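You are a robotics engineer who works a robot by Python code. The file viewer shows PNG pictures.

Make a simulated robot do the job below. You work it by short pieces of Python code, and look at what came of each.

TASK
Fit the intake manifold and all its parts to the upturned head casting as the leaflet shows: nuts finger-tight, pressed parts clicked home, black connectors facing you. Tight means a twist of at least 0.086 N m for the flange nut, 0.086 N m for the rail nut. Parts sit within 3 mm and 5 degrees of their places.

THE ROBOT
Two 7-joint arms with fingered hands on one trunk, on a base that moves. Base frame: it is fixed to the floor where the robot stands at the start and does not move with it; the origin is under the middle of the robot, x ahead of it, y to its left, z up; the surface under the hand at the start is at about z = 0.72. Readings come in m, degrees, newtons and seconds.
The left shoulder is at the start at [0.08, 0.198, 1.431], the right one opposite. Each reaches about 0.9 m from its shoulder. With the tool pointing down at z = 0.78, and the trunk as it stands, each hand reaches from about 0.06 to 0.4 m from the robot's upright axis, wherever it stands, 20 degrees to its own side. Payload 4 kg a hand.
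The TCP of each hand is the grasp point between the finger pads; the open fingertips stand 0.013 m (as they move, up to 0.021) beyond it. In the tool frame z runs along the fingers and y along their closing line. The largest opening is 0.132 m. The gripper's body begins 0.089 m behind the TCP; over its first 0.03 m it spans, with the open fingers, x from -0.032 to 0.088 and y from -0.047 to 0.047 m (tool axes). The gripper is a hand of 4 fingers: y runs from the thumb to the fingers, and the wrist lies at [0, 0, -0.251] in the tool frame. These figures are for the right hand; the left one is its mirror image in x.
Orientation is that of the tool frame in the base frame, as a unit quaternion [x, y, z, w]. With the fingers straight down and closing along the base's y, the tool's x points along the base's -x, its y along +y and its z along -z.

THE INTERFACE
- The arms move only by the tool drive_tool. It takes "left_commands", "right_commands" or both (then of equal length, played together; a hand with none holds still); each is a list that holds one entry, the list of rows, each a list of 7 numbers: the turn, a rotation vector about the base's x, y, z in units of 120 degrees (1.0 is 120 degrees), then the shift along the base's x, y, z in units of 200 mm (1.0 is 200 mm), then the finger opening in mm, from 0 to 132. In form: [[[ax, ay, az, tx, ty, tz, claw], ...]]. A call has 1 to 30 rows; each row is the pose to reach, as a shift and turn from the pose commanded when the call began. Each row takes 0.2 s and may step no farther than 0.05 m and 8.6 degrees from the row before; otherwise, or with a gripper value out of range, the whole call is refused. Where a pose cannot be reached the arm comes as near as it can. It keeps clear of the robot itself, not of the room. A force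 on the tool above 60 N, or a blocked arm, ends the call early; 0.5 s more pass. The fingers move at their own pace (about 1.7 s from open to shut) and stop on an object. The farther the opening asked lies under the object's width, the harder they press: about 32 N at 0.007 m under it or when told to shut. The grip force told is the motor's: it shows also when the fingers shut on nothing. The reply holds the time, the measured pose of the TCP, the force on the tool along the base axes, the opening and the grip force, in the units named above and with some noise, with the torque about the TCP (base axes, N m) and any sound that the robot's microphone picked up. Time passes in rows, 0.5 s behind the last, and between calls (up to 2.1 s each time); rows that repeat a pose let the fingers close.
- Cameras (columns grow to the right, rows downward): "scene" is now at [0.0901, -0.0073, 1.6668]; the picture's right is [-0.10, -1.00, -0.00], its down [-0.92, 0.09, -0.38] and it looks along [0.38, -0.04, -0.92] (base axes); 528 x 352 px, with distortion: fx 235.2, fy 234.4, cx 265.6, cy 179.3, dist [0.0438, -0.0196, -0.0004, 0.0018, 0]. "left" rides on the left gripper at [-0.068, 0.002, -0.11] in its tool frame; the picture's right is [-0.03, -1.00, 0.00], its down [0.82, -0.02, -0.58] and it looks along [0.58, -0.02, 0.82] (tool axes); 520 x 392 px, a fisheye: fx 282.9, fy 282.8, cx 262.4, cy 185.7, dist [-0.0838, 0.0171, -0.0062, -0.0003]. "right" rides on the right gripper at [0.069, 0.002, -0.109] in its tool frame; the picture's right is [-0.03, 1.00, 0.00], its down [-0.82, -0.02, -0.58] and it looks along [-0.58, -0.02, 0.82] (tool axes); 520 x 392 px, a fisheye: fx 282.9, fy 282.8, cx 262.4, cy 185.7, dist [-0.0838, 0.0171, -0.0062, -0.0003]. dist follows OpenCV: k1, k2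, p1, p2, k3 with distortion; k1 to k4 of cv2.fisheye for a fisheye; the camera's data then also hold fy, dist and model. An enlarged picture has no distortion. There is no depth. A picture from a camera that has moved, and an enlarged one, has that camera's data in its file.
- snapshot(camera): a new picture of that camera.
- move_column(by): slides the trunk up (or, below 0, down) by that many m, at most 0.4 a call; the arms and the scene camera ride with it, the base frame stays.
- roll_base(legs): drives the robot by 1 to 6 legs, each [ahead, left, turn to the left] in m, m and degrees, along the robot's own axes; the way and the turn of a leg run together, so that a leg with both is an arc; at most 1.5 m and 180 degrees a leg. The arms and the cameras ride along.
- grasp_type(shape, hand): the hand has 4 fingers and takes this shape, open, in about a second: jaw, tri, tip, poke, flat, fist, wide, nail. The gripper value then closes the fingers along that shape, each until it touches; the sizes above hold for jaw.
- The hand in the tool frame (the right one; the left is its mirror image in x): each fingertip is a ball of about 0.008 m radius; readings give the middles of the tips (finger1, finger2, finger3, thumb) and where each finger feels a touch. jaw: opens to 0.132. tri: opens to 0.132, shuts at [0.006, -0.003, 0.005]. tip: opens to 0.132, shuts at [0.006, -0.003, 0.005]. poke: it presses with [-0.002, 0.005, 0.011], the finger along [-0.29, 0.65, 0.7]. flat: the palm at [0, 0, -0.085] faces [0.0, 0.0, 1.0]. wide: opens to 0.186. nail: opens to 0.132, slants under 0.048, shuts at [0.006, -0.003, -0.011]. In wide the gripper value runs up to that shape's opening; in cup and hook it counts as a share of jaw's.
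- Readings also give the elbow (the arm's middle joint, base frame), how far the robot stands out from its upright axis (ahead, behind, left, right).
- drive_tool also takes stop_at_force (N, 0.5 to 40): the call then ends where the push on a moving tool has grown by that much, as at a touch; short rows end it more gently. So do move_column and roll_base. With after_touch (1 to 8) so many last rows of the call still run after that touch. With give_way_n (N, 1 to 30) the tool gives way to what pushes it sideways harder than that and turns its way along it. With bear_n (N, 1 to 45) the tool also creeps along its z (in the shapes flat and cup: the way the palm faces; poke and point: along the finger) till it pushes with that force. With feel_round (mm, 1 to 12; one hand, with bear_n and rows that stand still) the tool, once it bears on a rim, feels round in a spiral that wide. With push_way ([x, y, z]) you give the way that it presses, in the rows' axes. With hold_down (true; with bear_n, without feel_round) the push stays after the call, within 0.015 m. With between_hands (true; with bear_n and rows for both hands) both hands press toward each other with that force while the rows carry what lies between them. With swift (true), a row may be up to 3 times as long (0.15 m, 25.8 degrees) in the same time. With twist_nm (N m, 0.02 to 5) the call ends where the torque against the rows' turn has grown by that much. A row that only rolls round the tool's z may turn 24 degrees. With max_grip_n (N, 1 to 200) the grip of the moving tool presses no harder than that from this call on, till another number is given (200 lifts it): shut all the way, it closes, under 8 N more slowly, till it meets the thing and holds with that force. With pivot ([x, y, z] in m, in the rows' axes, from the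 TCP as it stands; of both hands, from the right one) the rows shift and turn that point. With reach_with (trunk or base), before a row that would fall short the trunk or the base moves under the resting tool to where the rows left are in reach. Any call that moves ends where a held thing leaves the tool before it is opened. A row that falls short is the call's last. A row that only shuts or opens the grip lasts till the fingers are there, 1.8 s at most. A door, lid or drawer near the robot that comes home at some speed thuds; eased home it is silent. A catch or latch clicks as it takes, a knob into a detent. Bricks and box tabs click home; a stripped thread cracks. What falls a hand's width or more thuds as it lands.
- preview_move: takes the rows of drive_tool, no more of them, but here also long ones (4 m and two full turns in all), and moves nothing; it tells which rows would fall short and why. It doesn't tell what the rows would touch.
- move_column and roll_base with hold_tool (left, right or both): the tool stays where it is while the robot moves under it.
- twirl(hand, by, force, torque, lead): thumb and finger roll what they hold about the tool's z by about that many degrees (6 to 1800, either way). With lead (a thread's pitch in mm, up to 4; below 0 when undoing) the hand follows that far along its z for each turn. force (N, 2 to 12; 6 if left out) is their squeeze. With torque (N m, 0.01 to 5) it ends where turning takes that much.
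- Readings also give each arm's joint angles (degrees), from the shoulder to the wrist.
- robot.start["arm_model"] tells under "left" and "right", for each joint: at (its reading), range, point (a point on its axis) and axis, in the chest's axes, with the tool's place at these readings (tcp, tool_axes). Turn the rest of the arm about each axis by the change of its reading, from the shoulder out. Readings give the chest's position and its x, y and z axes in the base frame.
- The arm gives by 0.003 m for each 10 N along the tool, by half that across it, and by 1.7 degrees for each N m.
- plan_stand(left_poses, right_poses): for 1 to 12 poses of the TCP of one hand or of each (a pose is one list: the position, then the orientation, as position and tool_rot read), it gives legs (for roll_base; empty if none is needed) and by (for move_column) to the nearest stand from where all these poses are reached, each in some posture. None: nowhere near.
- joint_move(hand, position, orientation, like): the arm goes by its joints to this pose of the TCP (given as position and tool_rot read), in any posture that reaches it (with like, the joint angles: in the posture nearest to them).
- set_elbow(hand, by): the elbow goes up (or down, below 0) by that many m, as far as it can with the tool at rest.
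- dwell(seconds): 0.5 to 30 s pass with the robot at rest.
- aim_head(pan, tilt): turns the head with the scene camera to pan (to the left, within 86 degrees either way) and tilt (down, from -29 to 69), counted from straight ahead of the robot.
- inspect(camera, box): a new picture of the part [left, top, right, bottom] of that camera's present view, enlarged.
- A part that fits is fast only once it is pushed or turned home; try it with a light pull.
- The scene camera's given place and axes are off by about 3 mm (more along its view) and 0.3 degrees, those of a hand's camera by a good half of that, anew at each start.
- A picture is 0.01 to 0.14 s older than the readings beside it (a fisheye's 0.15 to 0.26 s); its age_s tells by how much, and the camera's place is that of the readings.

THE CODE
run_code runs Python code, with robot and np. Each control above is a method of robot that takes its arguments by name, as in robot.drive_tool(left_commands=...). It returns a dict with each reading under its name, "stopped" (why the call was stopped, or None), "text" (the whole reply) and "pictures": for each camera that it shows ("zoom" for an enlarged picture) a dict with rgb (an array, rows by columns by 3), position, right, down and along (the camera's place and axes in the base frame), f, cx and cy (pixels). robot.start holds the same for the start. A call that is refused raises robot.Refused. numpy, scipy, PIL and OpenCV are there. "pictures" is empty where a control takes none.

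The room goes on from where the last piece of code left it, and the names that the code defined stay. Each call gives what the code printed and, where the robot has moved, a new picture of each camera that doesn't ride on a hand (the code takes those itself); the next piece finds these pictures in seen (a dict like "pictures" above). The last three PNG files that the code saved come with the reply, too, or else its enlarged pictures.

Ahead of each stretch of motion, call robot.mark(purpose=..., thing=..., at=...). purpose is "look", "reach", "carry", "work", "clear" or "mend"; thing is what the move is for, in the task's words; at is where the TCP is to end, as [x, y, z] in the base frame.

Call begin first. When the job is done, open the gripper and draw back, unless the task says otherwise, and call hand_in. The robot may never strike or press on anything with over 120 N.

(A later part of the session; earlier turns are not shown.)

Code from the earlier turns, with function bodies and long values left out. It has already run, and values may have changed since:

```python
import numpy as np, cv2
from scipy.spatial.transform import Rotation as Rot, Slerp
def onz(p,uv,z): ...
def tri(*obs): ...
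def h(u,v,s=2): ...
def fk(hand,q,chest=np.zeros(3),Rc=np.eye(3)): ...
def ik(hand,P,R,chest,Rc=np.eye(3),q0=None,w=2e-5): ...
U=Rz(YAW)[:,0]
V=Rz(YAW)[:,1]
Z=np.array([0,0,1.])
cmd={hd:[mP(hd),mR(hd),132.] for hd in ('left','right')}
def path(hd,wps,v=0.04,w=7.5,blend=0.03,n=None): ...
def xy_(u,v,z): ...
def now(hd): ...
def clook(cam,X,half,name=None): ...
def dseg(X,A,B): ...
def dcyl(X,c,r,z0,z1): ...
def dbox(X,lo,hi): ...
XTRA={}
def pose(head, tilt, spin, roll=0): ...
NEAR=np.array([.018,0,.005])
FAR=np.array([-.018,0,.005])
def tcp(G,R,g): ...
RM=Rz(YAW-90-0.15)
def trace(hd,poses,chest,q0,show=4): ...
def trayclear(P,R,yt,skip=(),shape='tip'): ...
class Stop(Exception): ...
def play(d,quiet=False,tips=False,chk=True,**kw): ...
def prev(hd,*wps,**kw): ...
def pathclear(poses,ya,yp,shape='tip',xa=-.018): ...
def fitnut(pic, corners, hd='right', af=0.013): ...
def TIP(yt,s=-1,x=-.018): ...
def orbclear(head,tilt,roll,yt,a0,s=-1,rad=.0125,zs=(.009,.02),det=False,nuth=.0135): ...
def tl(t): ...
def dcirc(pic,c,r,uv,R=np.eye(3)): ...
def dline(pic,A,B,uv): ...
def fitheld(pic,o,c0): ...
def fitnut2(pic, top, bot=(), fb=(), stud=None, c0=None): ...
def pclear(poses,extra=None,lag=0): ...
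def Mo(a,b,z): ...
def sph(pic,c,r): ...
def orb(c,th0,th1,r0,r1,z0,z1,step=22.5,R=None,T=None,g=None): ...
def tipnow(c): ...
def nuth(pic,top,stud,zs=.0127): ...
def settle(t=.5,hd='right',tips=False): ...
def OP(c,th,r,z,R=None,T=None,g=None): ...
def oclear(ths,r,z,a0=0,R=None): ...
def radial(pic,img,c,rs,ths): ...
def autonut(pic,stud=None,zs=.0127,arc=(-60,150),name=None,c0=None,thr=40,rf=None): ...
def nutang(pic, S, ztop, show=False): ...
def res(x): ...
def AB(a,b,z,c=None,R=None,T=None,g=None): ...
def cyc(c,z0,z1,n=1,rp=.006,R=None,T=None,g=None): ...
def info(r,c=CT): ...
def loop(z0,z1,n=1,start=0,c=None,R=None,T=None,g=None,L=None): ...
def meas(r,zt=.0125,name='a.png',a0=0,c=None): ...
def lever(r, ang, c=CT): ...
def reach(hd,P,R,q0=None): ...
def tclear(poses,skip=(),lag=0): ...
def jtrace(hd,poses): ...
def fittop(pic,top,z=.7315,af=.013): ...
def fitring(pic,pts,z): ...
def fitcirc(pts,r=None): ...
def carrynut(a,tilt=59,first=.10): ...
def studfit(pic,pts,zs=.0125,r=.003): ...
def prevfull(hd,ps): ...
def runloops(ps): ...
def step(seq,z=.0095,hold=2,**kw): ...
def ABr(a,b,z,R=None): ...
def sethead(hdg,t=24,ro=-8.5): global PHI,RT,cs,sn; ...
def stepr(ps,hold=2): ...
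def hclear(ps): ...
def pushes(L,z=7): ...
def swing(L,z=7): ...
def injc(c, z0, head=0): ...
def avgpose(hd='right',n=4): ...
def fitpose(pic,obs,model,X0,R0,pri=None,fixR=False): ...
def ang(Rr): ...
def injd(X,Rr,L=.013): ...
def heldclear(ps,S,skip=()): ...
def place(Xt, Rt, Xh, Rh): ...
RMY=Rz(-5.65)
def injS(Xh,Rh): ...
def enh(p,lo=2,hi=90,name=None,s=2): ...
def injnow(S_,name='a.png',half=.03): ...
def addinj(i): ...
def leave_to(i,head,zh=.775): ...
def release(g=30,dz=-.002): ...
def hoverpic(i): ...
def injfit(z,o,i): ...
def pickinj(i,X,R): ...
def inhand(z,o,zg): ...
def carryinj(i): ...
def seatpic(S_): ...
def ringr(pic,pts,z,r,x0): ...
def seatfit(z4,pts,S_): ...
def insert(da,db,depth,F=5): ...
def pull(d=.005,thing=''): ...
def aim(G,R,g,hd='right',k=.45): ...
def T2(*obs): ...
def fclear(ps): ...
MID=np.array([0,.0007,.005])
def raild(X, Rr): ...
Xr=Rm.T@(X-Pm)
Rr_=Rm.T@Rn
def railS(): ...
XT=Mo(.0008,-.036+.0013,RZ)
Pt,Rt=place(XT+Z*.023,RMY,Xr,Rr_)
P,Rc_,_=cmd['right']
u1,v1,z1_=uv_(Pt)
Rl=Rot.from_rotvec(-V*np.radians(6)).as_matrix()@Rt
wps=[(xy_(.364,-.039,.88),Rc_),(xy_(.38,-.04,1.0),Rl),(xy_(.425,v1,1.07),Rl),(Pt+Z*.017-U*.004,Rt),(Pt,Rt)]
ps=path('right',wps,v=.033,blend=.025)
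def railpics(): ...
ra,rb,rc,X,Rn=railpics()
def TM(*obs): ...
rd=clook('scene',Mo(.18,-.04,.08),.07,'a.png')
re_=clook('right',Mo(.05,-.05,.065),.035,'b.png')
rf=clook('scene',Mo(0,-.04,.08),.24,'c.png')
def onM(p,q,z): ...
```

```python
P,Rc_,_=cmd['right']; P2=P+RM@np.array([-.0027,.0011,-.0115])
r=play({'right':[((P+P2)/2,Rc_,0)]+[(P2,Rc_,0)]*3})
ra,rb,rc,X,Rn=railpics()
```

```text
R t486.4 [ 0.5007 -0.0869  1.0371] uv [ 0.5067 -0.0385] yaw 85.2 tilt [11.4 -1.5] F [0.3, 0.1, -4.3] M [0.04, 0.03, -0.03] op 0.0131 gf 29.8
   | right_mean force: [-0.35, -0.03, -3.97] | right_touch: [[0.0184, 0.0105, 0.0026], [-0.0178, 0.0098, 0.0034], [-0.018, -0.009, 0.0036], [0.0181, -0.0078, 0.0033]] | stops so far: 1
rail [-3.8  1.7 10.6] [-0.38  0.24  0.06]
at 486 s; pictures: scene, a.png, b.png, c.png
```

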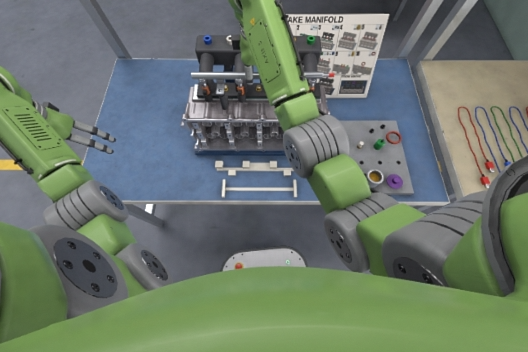

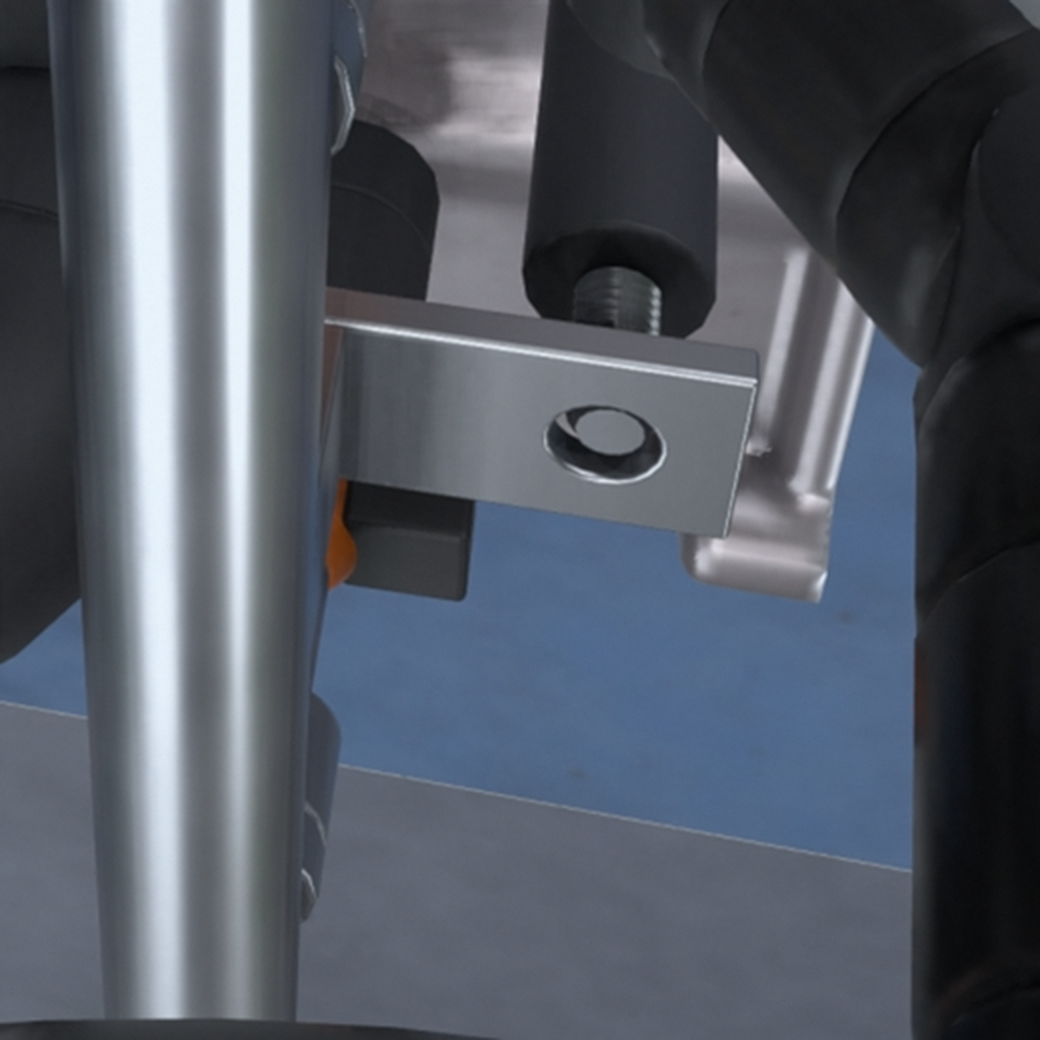

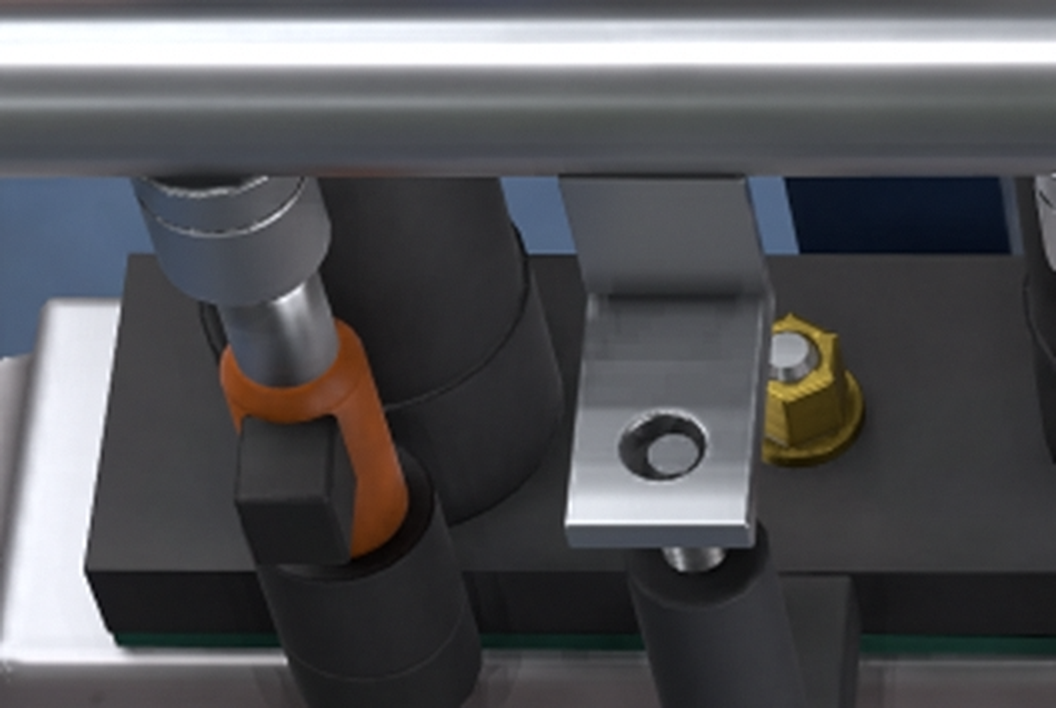

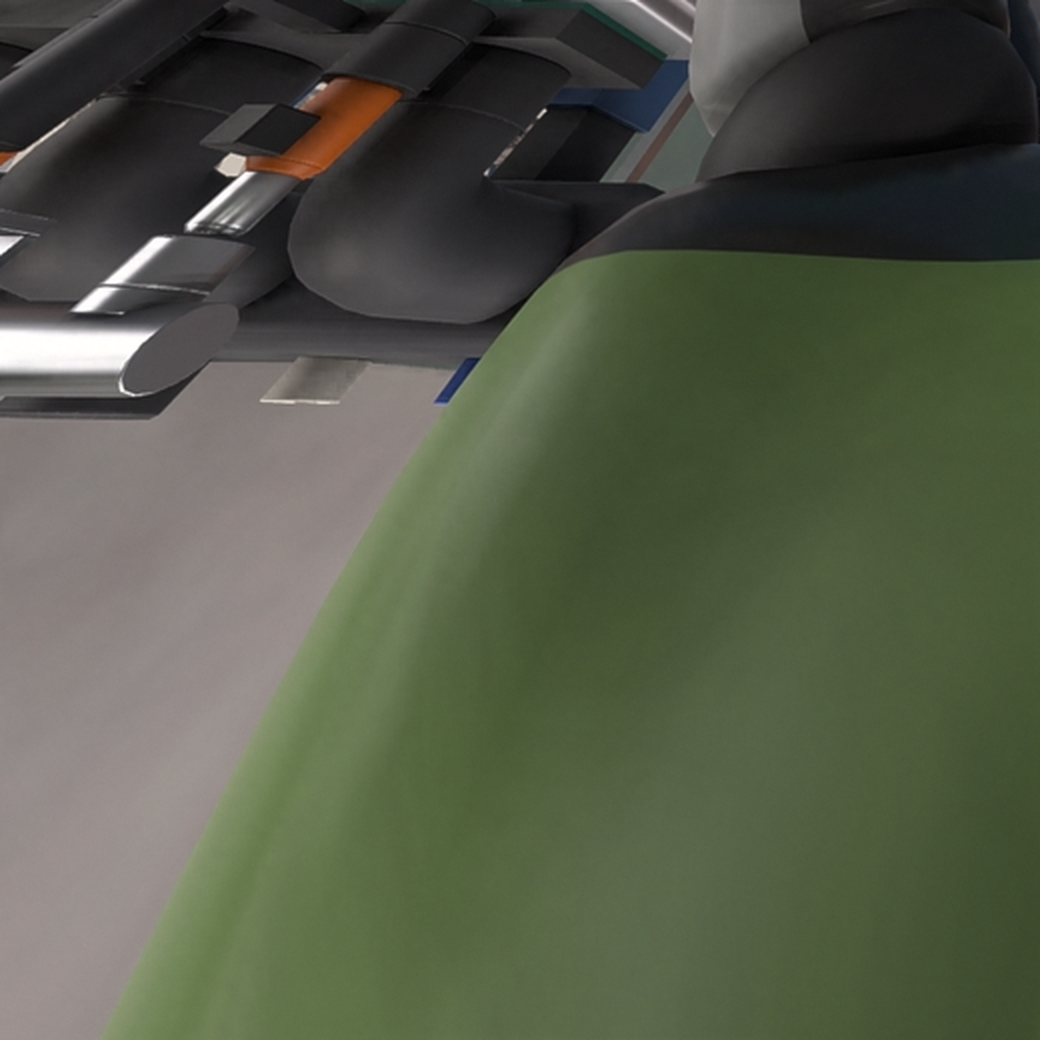

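```python
P,Rc_,_=cmd['right']; P2=P+RM@np.array([.0008,-.0003,0])
r=play({'right':[(P2-Z*d,Rc_,0) for d in (.003,.007,.011,.014,.017,.017)]},stop_at_force=14,tips=True)
ra,rb,rc,X,Rn=railpics()
```

```text
R t487.7 [ 0.4996 -0.0882  1.0237] uv [ 0.5057 -0.04  ] yaw 85.2 tilt [11.6 -1.4] F [1.1, -0.2, 3.8] M [0.03, 0.02, 0.02] op 0.0133 gf 29.5
   tips [[0.0172, 0.0117, 0.0028], [-0.0179, 0.0126, 0.0032], [-0.0183, -0.0102, 0.0039], [0.0192, -0.0101, 0.0024]]
   | right_touch: [[0.0182, 0.0093, 0.0036], [-0.0177, 0.0098, 0.004], [-0.0189, -0.0097, 0.0042], [0.0194, -0.0078, 0.0024]] | stops so far: 1
rail [-2.4  0.7 -2.9] [-0.22  0.05  0.04]
at 488 s; pictures: scene, a.png, b.png, c.png
```

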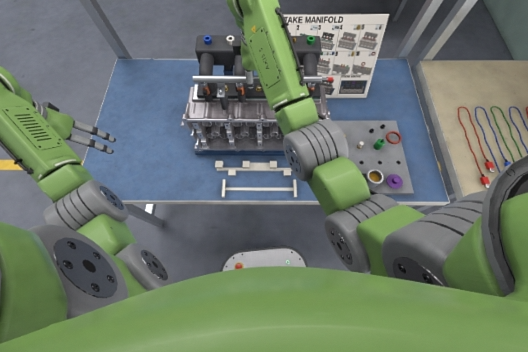

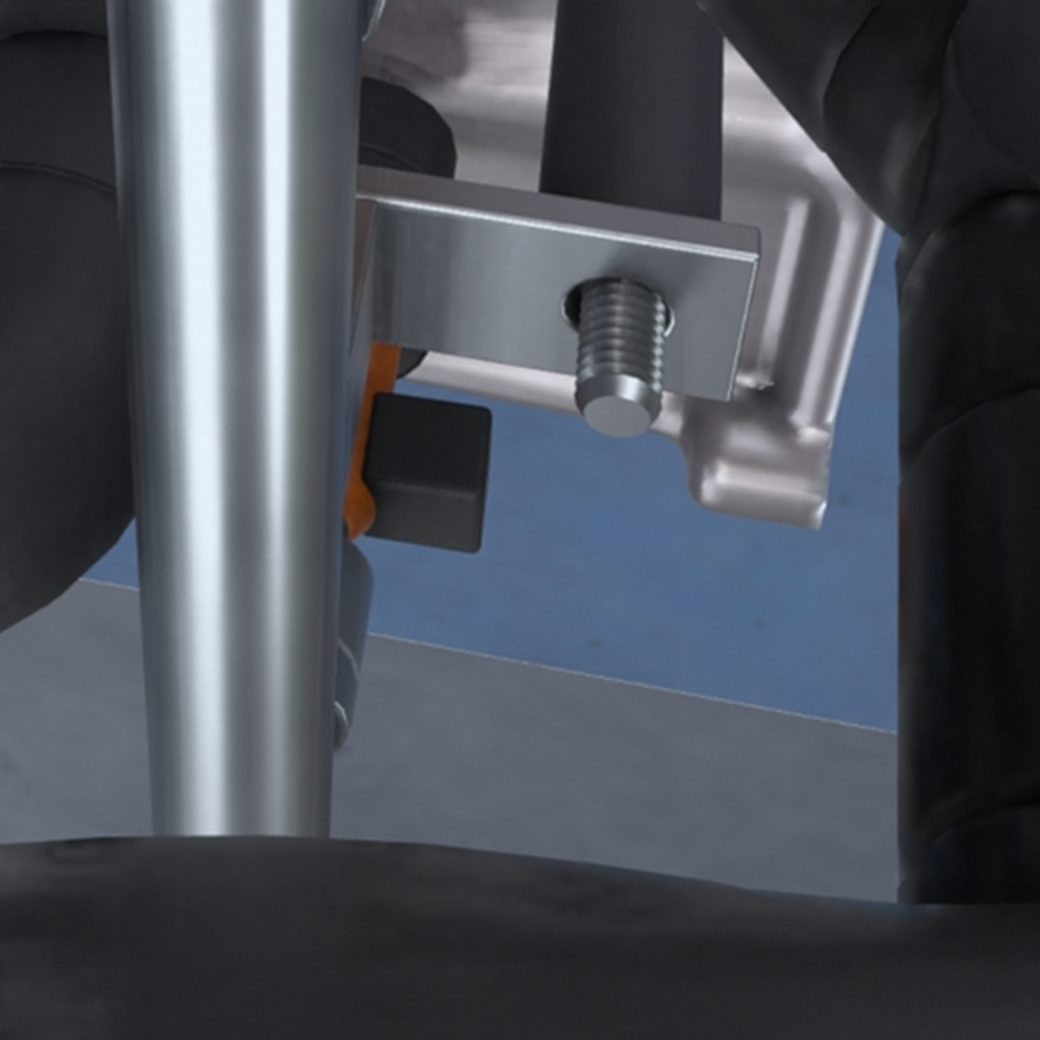

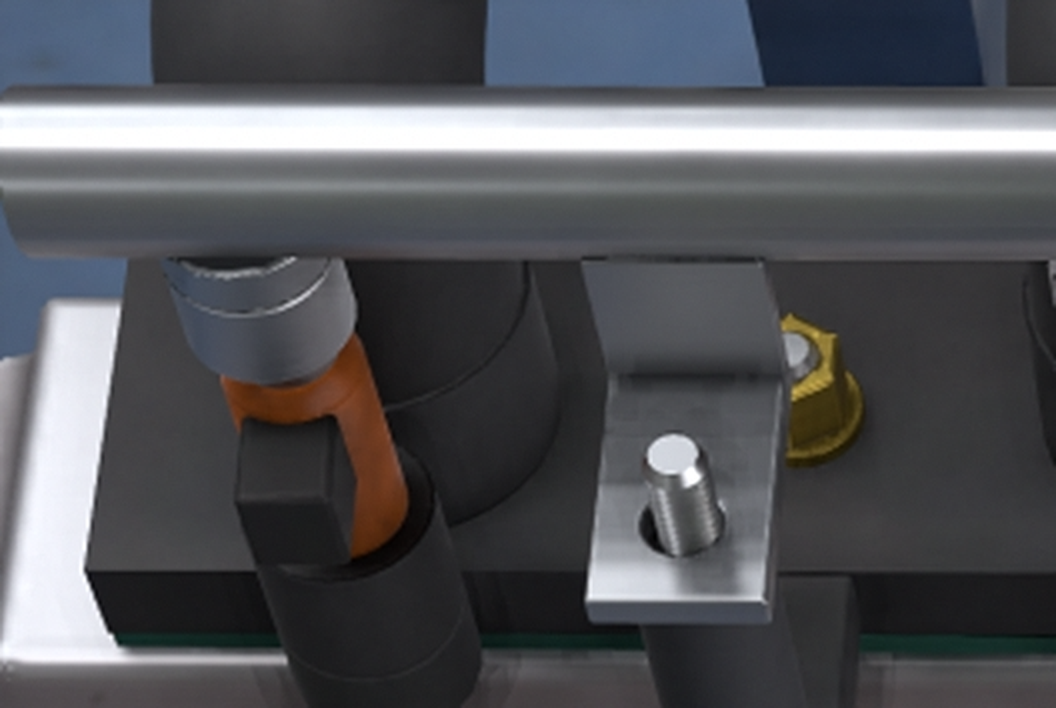

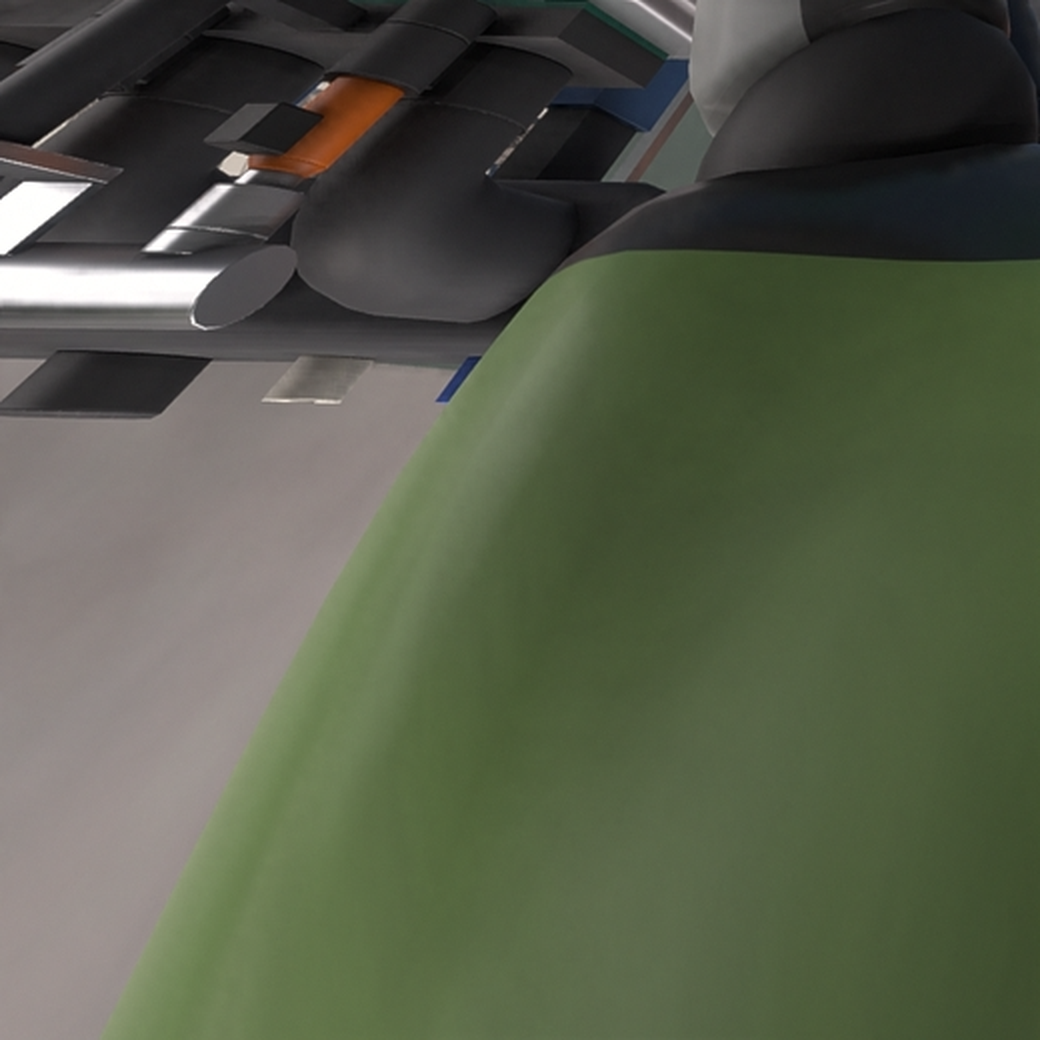

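```python
print('hole',*TM((ra,(618,311)),(rb,(682,523))),'corner',*TM((ra,(757,257)),(rb,(768,600))),'under',*TM((ra,(760,228)),(rb,(770,621))),'stud top',*TM((ra,(617,416)),(rb,(672,456))))
robot.mark(purpose='work',thing='fuel rail',at=(cmd['right'][0]-Z*.002).tolist())
P,Rc_,_=cmd['right']
r=play({'right':[(P-Z*d,Rc_,0) for d in (.002,.004,.006,.006,.006)]},stop_at_force=18,tips=True)
ra,rb,rc,X,Rn=railpics()
```

```text
hole [-111.4  -65.1   51.9] [1.99, 1.99] corner [-100.2  -76.8   52.1] [1.96, 1.96] under [-100.4  -77.    48.6] [2.08, 2.08] stud top [-110.7  -65.7   63.9] [1.8, 1.8]
R t488.9 [ 0.4998 -0.0865  1.024 ] uv [ 0.5058 -0.0382] yaw 85.2 tilt [11.8 -1.3] F [-1.8, -2.7, 11.4] M [-0.01, 0.03, -0.03] op 0.0135 gf 30.0
   tips [[0.0172, 0.0117, 0.0028], [-0.0179, 0.0126, 0.0032], [-0.0183, -0.0102, 0.0039], [0.0192, -0.0101, 0.0024]]
   | right_mean force: [-2.04, -1.74, 11.14] | right_touch: [[0.0183, 0.0096, 0.0023], [-0.0182, 0.0102, 0.0029], [-0.0184, -0.0083, 0.0038], [0.0183, -0.0081, 0.0027]] | stops so far: 1
rail [-4.2  0.8 -2.5] [-0.15 -0.11  0.11]
at 489 s; pictures: scene, a.png, b.png, c.png
```

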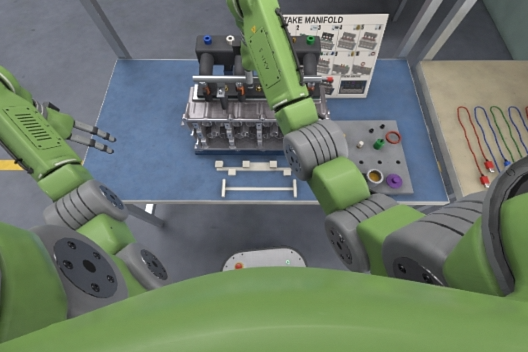

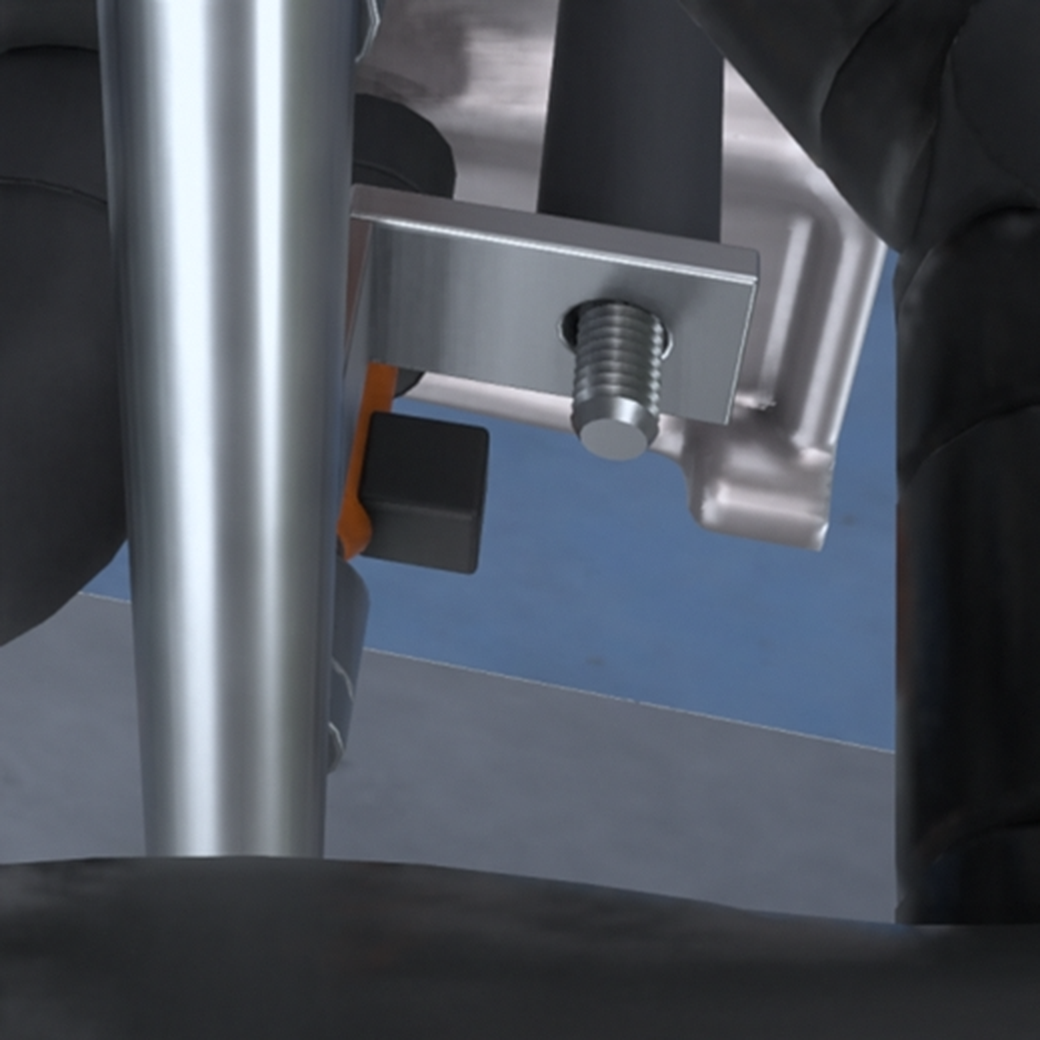

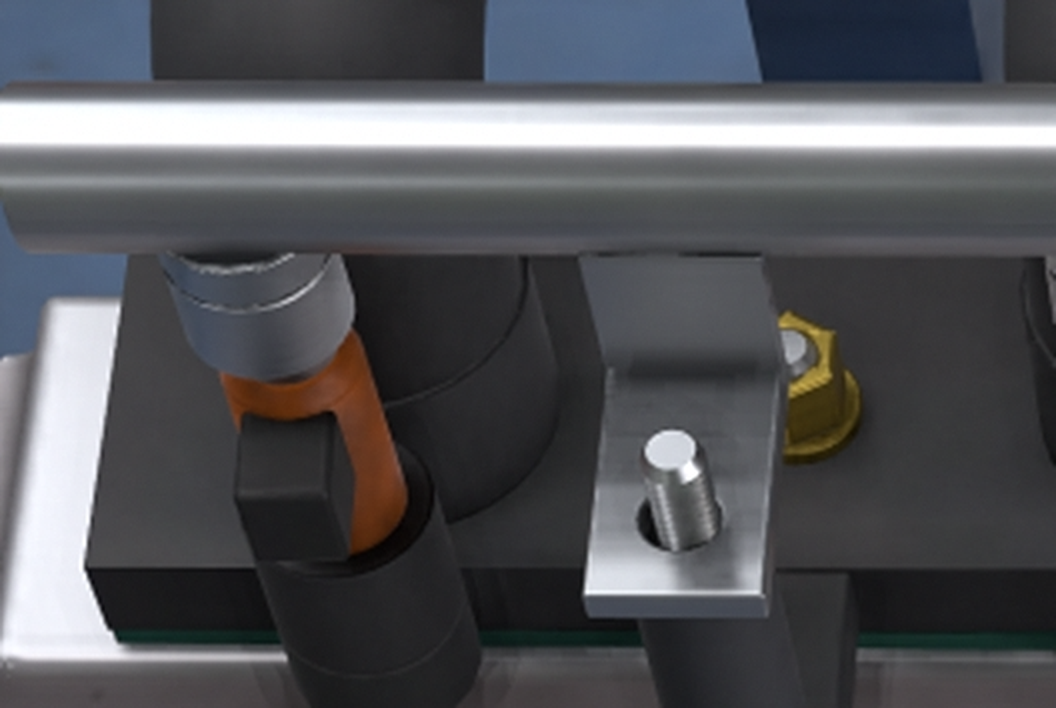

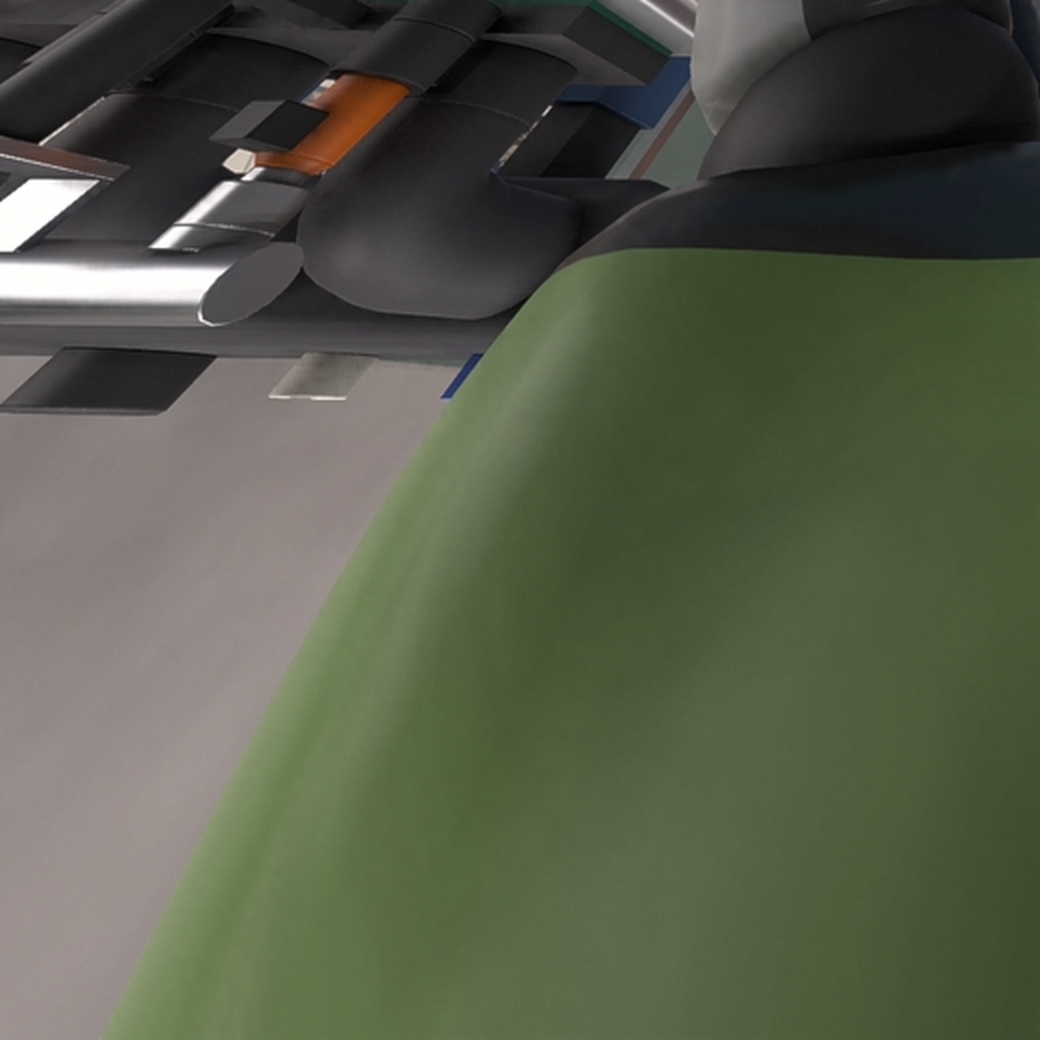

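```python
rd=clook('scene',Mo(.165,-.04,.06),.07,'a.png'); rf=clook('scene',Mo(0,-.04,.07),.24,'c.png')
print('scene tube',(onM(rf,(70,265),.1017)+onM(rf,(70,314),.1017))/2)
print(r['text'][-400:])
zq=clook('scene',xy_(.535,-.52,.725),.05,'b.png')
```

```text
scene tube [-181.    -43.55  101.7 ]
_elbow: [0.1791, -0.1734, 1.1502]
right joints allow a turn about the tool's z of: [220.0, -150.0]
trunk travel left (down, up): [-0.723, 0.117]
robot x, y, heading: [-0.1198, -0.0537, -0.1]
stands out: [0.67, 0.275, 0.565, 0.283]
chest position: [-0.1216, -0.0508, 1.3135]
chest axes: [[1.0, -0.002, -0.0008], [0.002, 1.0, -0.001], [0.0008, 0.0009, 1.0]]
head pan, tilt: [-5.4, 67.5]
stops so far: 1
at 489 s; pictures: a.png, c.png, b.png
```

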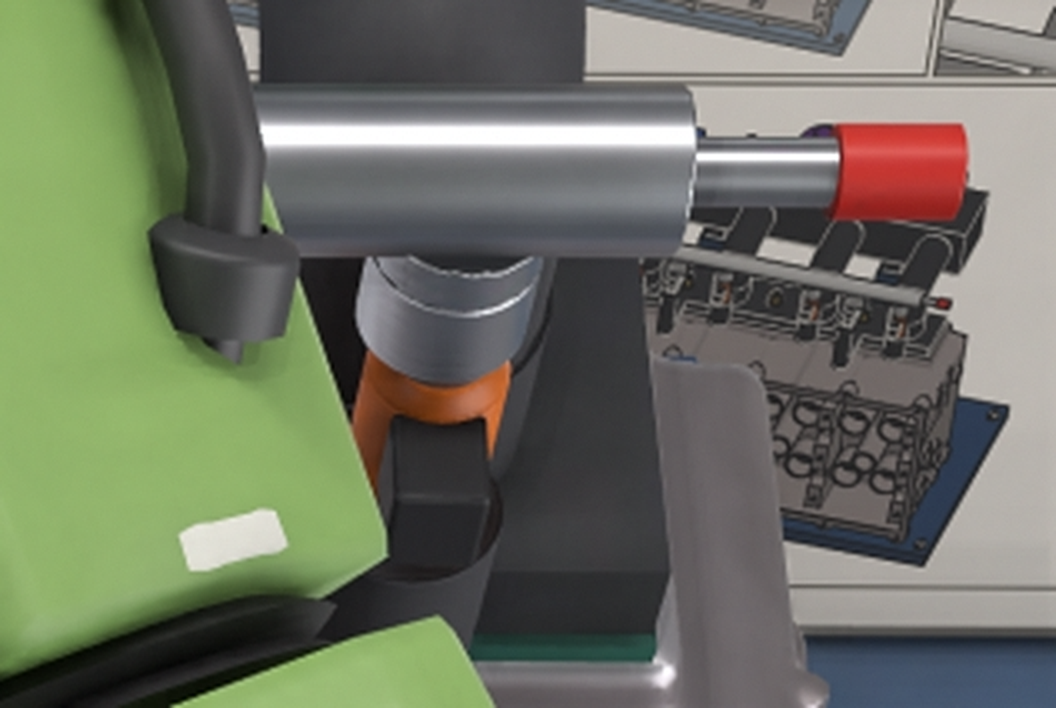

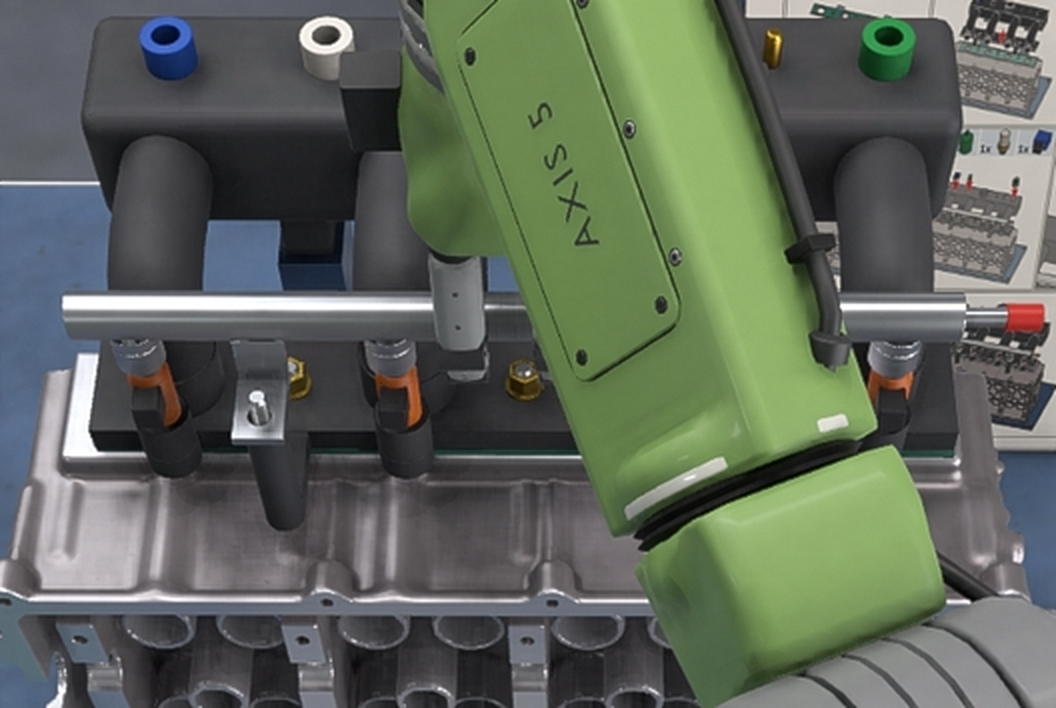

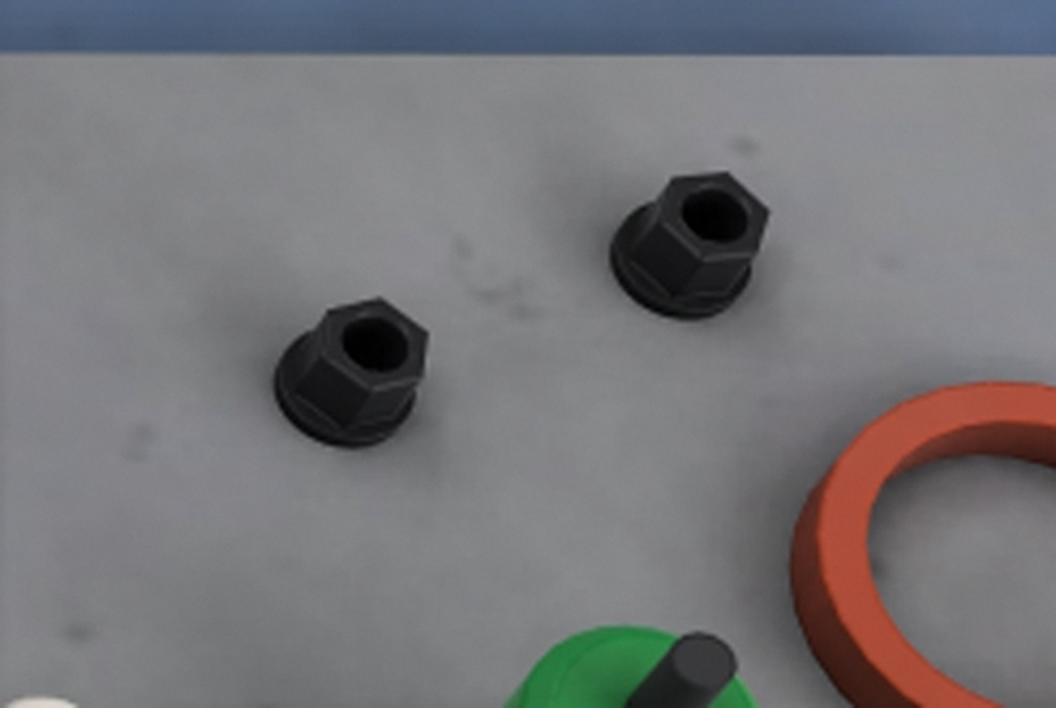

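```python
rb0=rb; ra0=ra
P,Rc_,_=cmd['right']
r=play({'right':[(P-Z*d+RM@np.array([-.0004,-.0006,0]),Rc_,0) for d in (.003,.006,.007,.007,.007)]},stop_at_force=18,tips=True)
ra=clook('right',Mo(-.11,-.055,.065),.04,'a.png'); rb=clook('scene',Mo(-.13,-.05,.07),.07,'b.png')
def shift(a,b,box):
    x0,y0,x1,y1=[v//2 for v in box]; A=cv2.cvtColor(a['rgb'],cv2.COLOR_RGB2GRAY).astype(np.float32); B=cv2.cvtColor(b['rgb'],cv2.COLOR_RGB2GRAY).astype(np.float32)
    m=14; T=A[y0:y1,x0:x1]; S=B[max(y0-m,0):y1+m,max(x0-m,0):x1+m]; S=cv2.resize(S,None,fx=4,fy=4,interpolation=cv2.INTER_CUBIC); T=cv2.resize(T,None,fx=4,fy=4,interpolation=cv2.INTER_CUBIC)
    R_=cv2.matchTemplate(S,T,cv2.TM_CCOEFF_NORMED); j=np.unravel_index(R_.argmax(),R_.shape); return (j[1]/4-min(m,x0))*2,(j[0]/4-min(m,y0))*2,round(float(R_.max()),2)
print('tab edge',shift(rb0,rb,(570,575,790,630)),'stud',shift(rb0,rb,(640,425,710,480)),'connector',shift(rb0,rb,(230,410,340,570)),'cup',shift(rb0,rb,(160,260,350,370)))
```

```text
R t490.1 [ 0.5007 -0.0868  1.0237] uv [ 0.5068 -0.0384] yaw 85.1 tilt [12.4 -1.2] F [-4.2, -2.3, 23.3] M [-0.02, 0.02, -0.02] op 0.014 gf 30.1
   tips [[0.0182, 0.0117, 0.0027], [-0.0179, 0.0126, 0.0032], [-0.0183, -0.0102, 0.0039], [0.0192, -0.0101, 0.0024]]
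   | right_mean force: [-3.7, -2.78, 23.18] | right_touch: [[0.018, 0.01, 0.0022], [-0.0184, 0.0105, 0.003], [-0.0187, -0.0091, 0.0034], [0.019, -0.008, 0.0034]] | stops so far: 1
tab edge (np.float64(1.0), np.float64(-4.0), 1.0) stud (np.float64(1.0), np.float64(-4.0), 0.99) connector (np.float64(2.0), np.float64(-3.0), 0.99) cup (np.float64(2.0), np.float64(-3.5), 0.97)
at 490 s; pictures: scene, a.png, b.png
```

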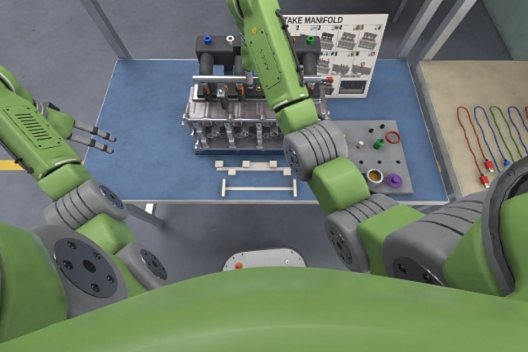

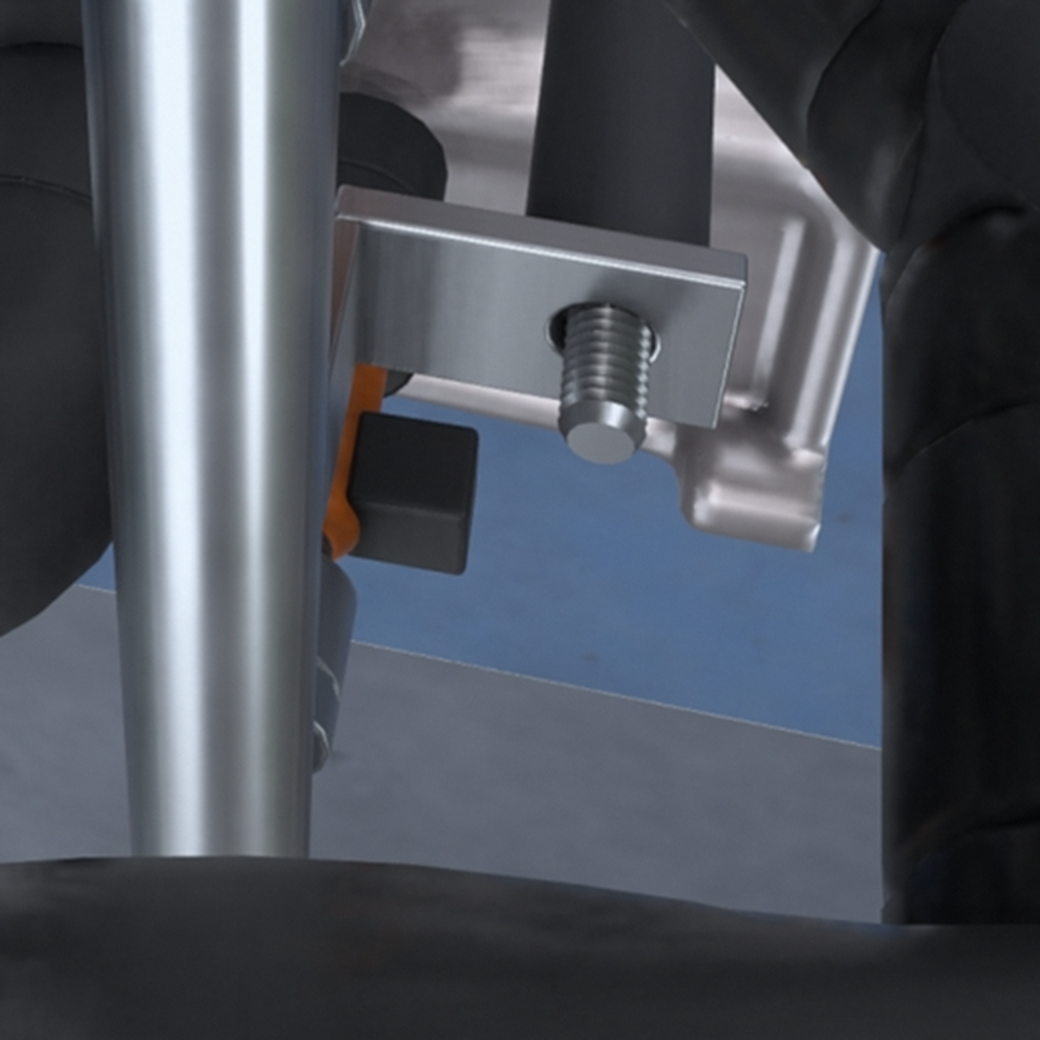

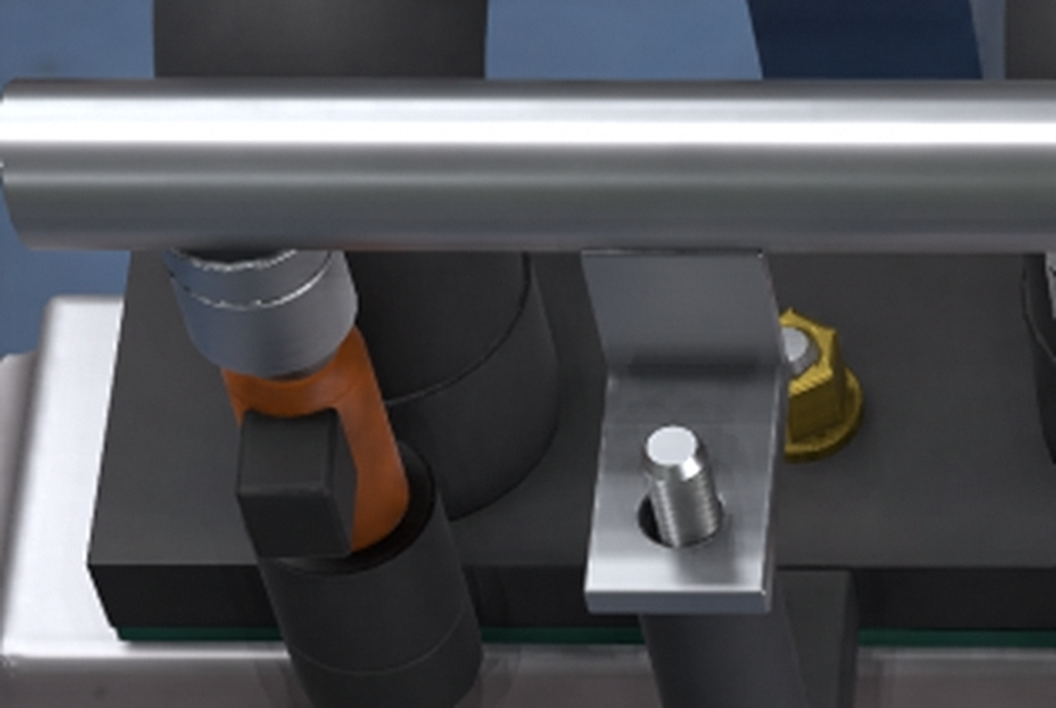

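```python
P,Rc_,_=cmd['right']; Pm,Rm=now('right'); print((P-Pm)@RM*1e3)
robot.mark(purpose='clear',thing='fuel rail',at=(Pm+Z*.05).tolist())
P2=P+Z*.0155
r=play({'right':[(P+Z*.008,Rc_,0),(P2,Rc_,0),(P2,Rc_,32)]},tips=True)
def railsdf(X):
    Y=X.copy(); Y[...,0]=np.abs(X[...,0]); Y2=Y.copy(); Y2[...,0]=np.minimum(np.abs(Y[...,0]-.0535),np.abs(Y[...,0]-.1604))
    t=dseg(X,np.array([-.18,-.0355,.0765]),np.array([.215,-.0355,.0765]))-.0098
    return np.min([t,dcyl(Y2,(0,-.036),.01,.05,.07),dbox(Y,(.096,-.0795,.05),(.1185,-.044,.0535)),dbox(Y,(.096,-.048,.05),(.1185,-.044,.076))],0)
XTRA['rail']=railsdf
print(robot.start['chest position'])
def reach2(P,R,base,q0=None,hd='right'):
    ch=np.array([base[0]+.002,base[1],base[2]]); best=None
    for qs in ([q0] if q0 is not None else [np.array([20,-5,50,60,135,120,0.]),np.array([-15,40,40,60,110,150,0.])]):
        qs=np.array(qs,float)
        if q0 is None:
            p,r_,_=fk(hd,qs,ch); a=np.degrees(np.arctan2((r_.T@R)[1,0],(r_.T@R)[0,0])); qs[6]=np.clip(qs[6]+a,-165,165)
        q,e=ik(hd,P,R,ch,np.eye(3),qs)
        if best is None or e<best[1]: best=(q,e)
        if e<2e-4: break
    return np.round(best[0]),round(best[1]*1e3,1)
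tests={'bn2 t0':(xy_(.5442,-.5423,.73),pose(0,0,0),FAR),'bn1 t0':(xy_(.527,-.4955,.73),pose(0,0,0),FAR),
'studL t0':(Mo(-.1072,-.068,.085),pose(0,0,0),FAR),'studR t0':(Mo(.1072,-.068,.085),pose(0,0,0),FAR),
'L+30':(Mo(-.1072,-.068,.06),pose(30,28,0),FAR),'L-30':(Mo(-.1072,-.068,.06),pose(-30,28,0),FAR),'R+30':(Mo(.1072,-.068,.06),pose(30,28,0),FAR),'R-30':(Mo(.1072,-.068,.06),pose(-30,28,0),FAR),
'blue t10':(xy_(.454,-.364,.735),pose(0,10,0),FAR),'bport t10':(Mo(-.155,.105,.13),pose(0,10,0),FAR),'bport t20':(Mo(-.155,.105,.13),pose(0,20,0),FAR),'gport t15':(Mo(.16,.105,.15),pose(0,15,0),NEAR),
'ring t0':(xy_(.492,-.5765,.73),pose(0,0,0),MID),'spig t0':(Mo(0,.105,.11),pose(0,0,0),MID),'thr t0':(xy_(.306,-.456,.75),pose(0,0,0),MID),'spig hi t0':(Mo(0,.105,.18),pose(0,0,0),MID),'spig hi t20':(Mo(0,.105,.18),pose(0,20,0),MID)}
print(list(tests))
for bx in (-.06,-.02,.02):
  for cz in (1.27,1.31,1.35,1.40):
    print(bx,cz,[reach2(tcp(G,R,g),R,(bx,-.05,cz))[1] for G,R,g in tests.values()])
```

```text
[  1.6968  -1.5497 -15.6075]
R t491.6 [ 0.5    -0.0857  1.0235] uv [ 0.5059 -0.0374] yaw 85.2 tilt [11.4 -1.3] F [-0.6, 0.7, -0.1] M [0.0, 0.02, 0.0] op 0.0332 gf 0.0
   tips [[0.0181, 0.0242, 0.0043], [-0.0176, 0.0224, 0.0061], [-0.018, -0.0239, 0.0052], [0.0183, -0.0217, 0.0051]]
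   | stops so far: 1
[0.0027, -0.0013, 1.4309]
['bn2 t0', 'bn1 t0', 'studL t0', 'studR t0', 'L+30', 'L-30', 'R+30', 'R-30', 'blue t10', 'bport t10', 'bport t20', 'gport t15', 'ring t0', 'spig t0', 'thr t0', 'spig hi t0', 'spig hi t20']
-0.06 1.27 [np.float64(0.0), np.float64(0.0), np.float64(0.0), np.float64(36.0), np.float64(0.0), np.float64(0.0), np.float64(0.0), np.float64(0.0), np.float64(0.0), np.float64(1.4), np.float64(0.0), np.float64(0.0), np.float64(0.0), np.float64(0.0), np.float64(0.0), np.float64(0.0), np.float64(0.0)]
-0.06 1.31 [np.float64(5.0), np.float64(0.0), np.float64(0.0), np.float64(11.7), np.float64(0.0), np.float64(0.0), np.float64(0.0), np.float64(0.0), np.float64(0.0), np.float64(0.1), np.float64(0.0), np.float64(0.0), np.float64(0.0), np.float64(0.0), np.float64(0.0), np.float64(0.0), np.float64(0.0)]
-0.06 1.35 [np.float64(19.6), np.float64(0.0), np.float64(0.0), np.float64(0.0), np.float64(0.0), np.float64(0.0), np.float64(0.0), np.float64(0.0), np.float64(0.0), np.float64(0.4), np.float64(0.0), np.float64(0.0), np.float64(14.5), np.float64(0.0), np.float64(0.0), np.float64(0.0), np.float64(0.0)]
-0.06 1.4 [np.float64(41.0), np.float64(18.6), np.float64(0.0), np.float64(0.0), np.float64(0.0), np.float64(0.0), np.float64(0.0), np.float64(0.0), np.float64(0.0), np.float64(2.9), np.float64(0.0), np.float64(0.0), np.float64(35.9), np.float64(0.0), np.float64(0.0), np.float64(0.0), np.float64(0.0)]
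-0.02 1.27 [np.float64(0.0), np.float64(0.0), np.float64(0.0), np.float64(51.8), np.float64(0.0), np.float64(0.0), np.float64(0.0), np.float64(0.0), np.float64(0.0), np.float64(0.0), np.float64(0.0), np.float64(0.0), np.float64(0.0), np.float64(0.0), np.float64(0.0), np.float64(0.0), np.float64(0.0)]
-0.02 1.31 [np.float64(0.0), np.float64(0.0), np.float64(0.0), np.float64(28.3), np.float64(0.0), np.float64(0.0), np.float64(0.0), np.float64(0.0), np.float64(0.0), np.float64(0.0), np.float64(0.0), np.float64(0.0), np.float64(0.0), np.float64(0.0), np.float64(0.0), np.float64(0.0), np.float64(0.0)]
-0.02 1.35 [np.float64(1.4), np.float64(0.0), np.float64(0.0), np.float64(3.5), np.float64(0.0), np.float64(0.0), np.float64(0.0), np.float64(0.0), np.float64(0.0), np.float64(0.0), np.float64(0.0), np.float64(0.0), np.float64(0.0), np.float64(0.0), np.float64(0.0), np.float64(0.0), np.float64(0.0)]
-0.02 1.4 [np.float64(22.7), np.float64(0.2), np.float64(0.0), np.float64(0.0), np.float64(0.0), np.float64(0.0), np.float64(0.0), np.float64(0.0), np.float64(0.0), np.float64(0.0), np.float64(0.0), np.float64(0.0), np.float64(19.0), np.float64(0.0), np.float64(0.0), np.float64(0.0), np.float64(0.0)]
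0.02 1.27 [np.float64(0.0), np.float64(0.0), np.float64(16.5), np.float64(58.8), np.float64(0.0), np.float64(0.0), np.float64(0.0), np.float64(0.0), np.float64(0.0), np.float64(0.0), np.float64(0.0), np.float64(0.0), np.float64(0.0), np.float64(0.0), np.float64(0.0), np.float64(0.0), np.float64(0.0)]
0.02 1.31 [np.float64(0.0), np.float64(0.0), np.float64(0.0), np.float64(36.3), np.float64(0.0), np.float64(0.0), np.float64(0.0), np.float64(0.0), np.float64(0.0), np.float64(0.0), np.float64(0.0), np.float64(0.0), np.float64(0.0), np.float64(0.0), np.float64(0.0), np.float64(0.0), np.float64(0.0)]
0.02 1.35 [np.float64(0.0), np.float64(0.0), np.float64(0.0), np.float64(12.9), np.float64(0.0), np.float64(0.0), np.float64(0.0), np.float64(0.0), np.float64(0.0), np.float64(0.0), np.float64(0.0), np.float64(0.0), np.float64(0.0), np.float64(0.0), np.float64(0.0), np.float64(0.0), np.float64(0.0)]
0.02 1.4 [np.float64(5.6), np.float64(0.0), np.float64(0.0), np.float64(0.0), np.float64(0.0), np.float64(0.0), np.float64(0.0), np.float64(0.0), np.float64(0.0), np.float64(0.0), np.float64(0.0), np.float64(0.0), np.float64(3.6), np.float64(0.0), np.float64(0.0), np.float64(0.0), np.float64(0.0)]
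at 492 s; pictures: scene
```

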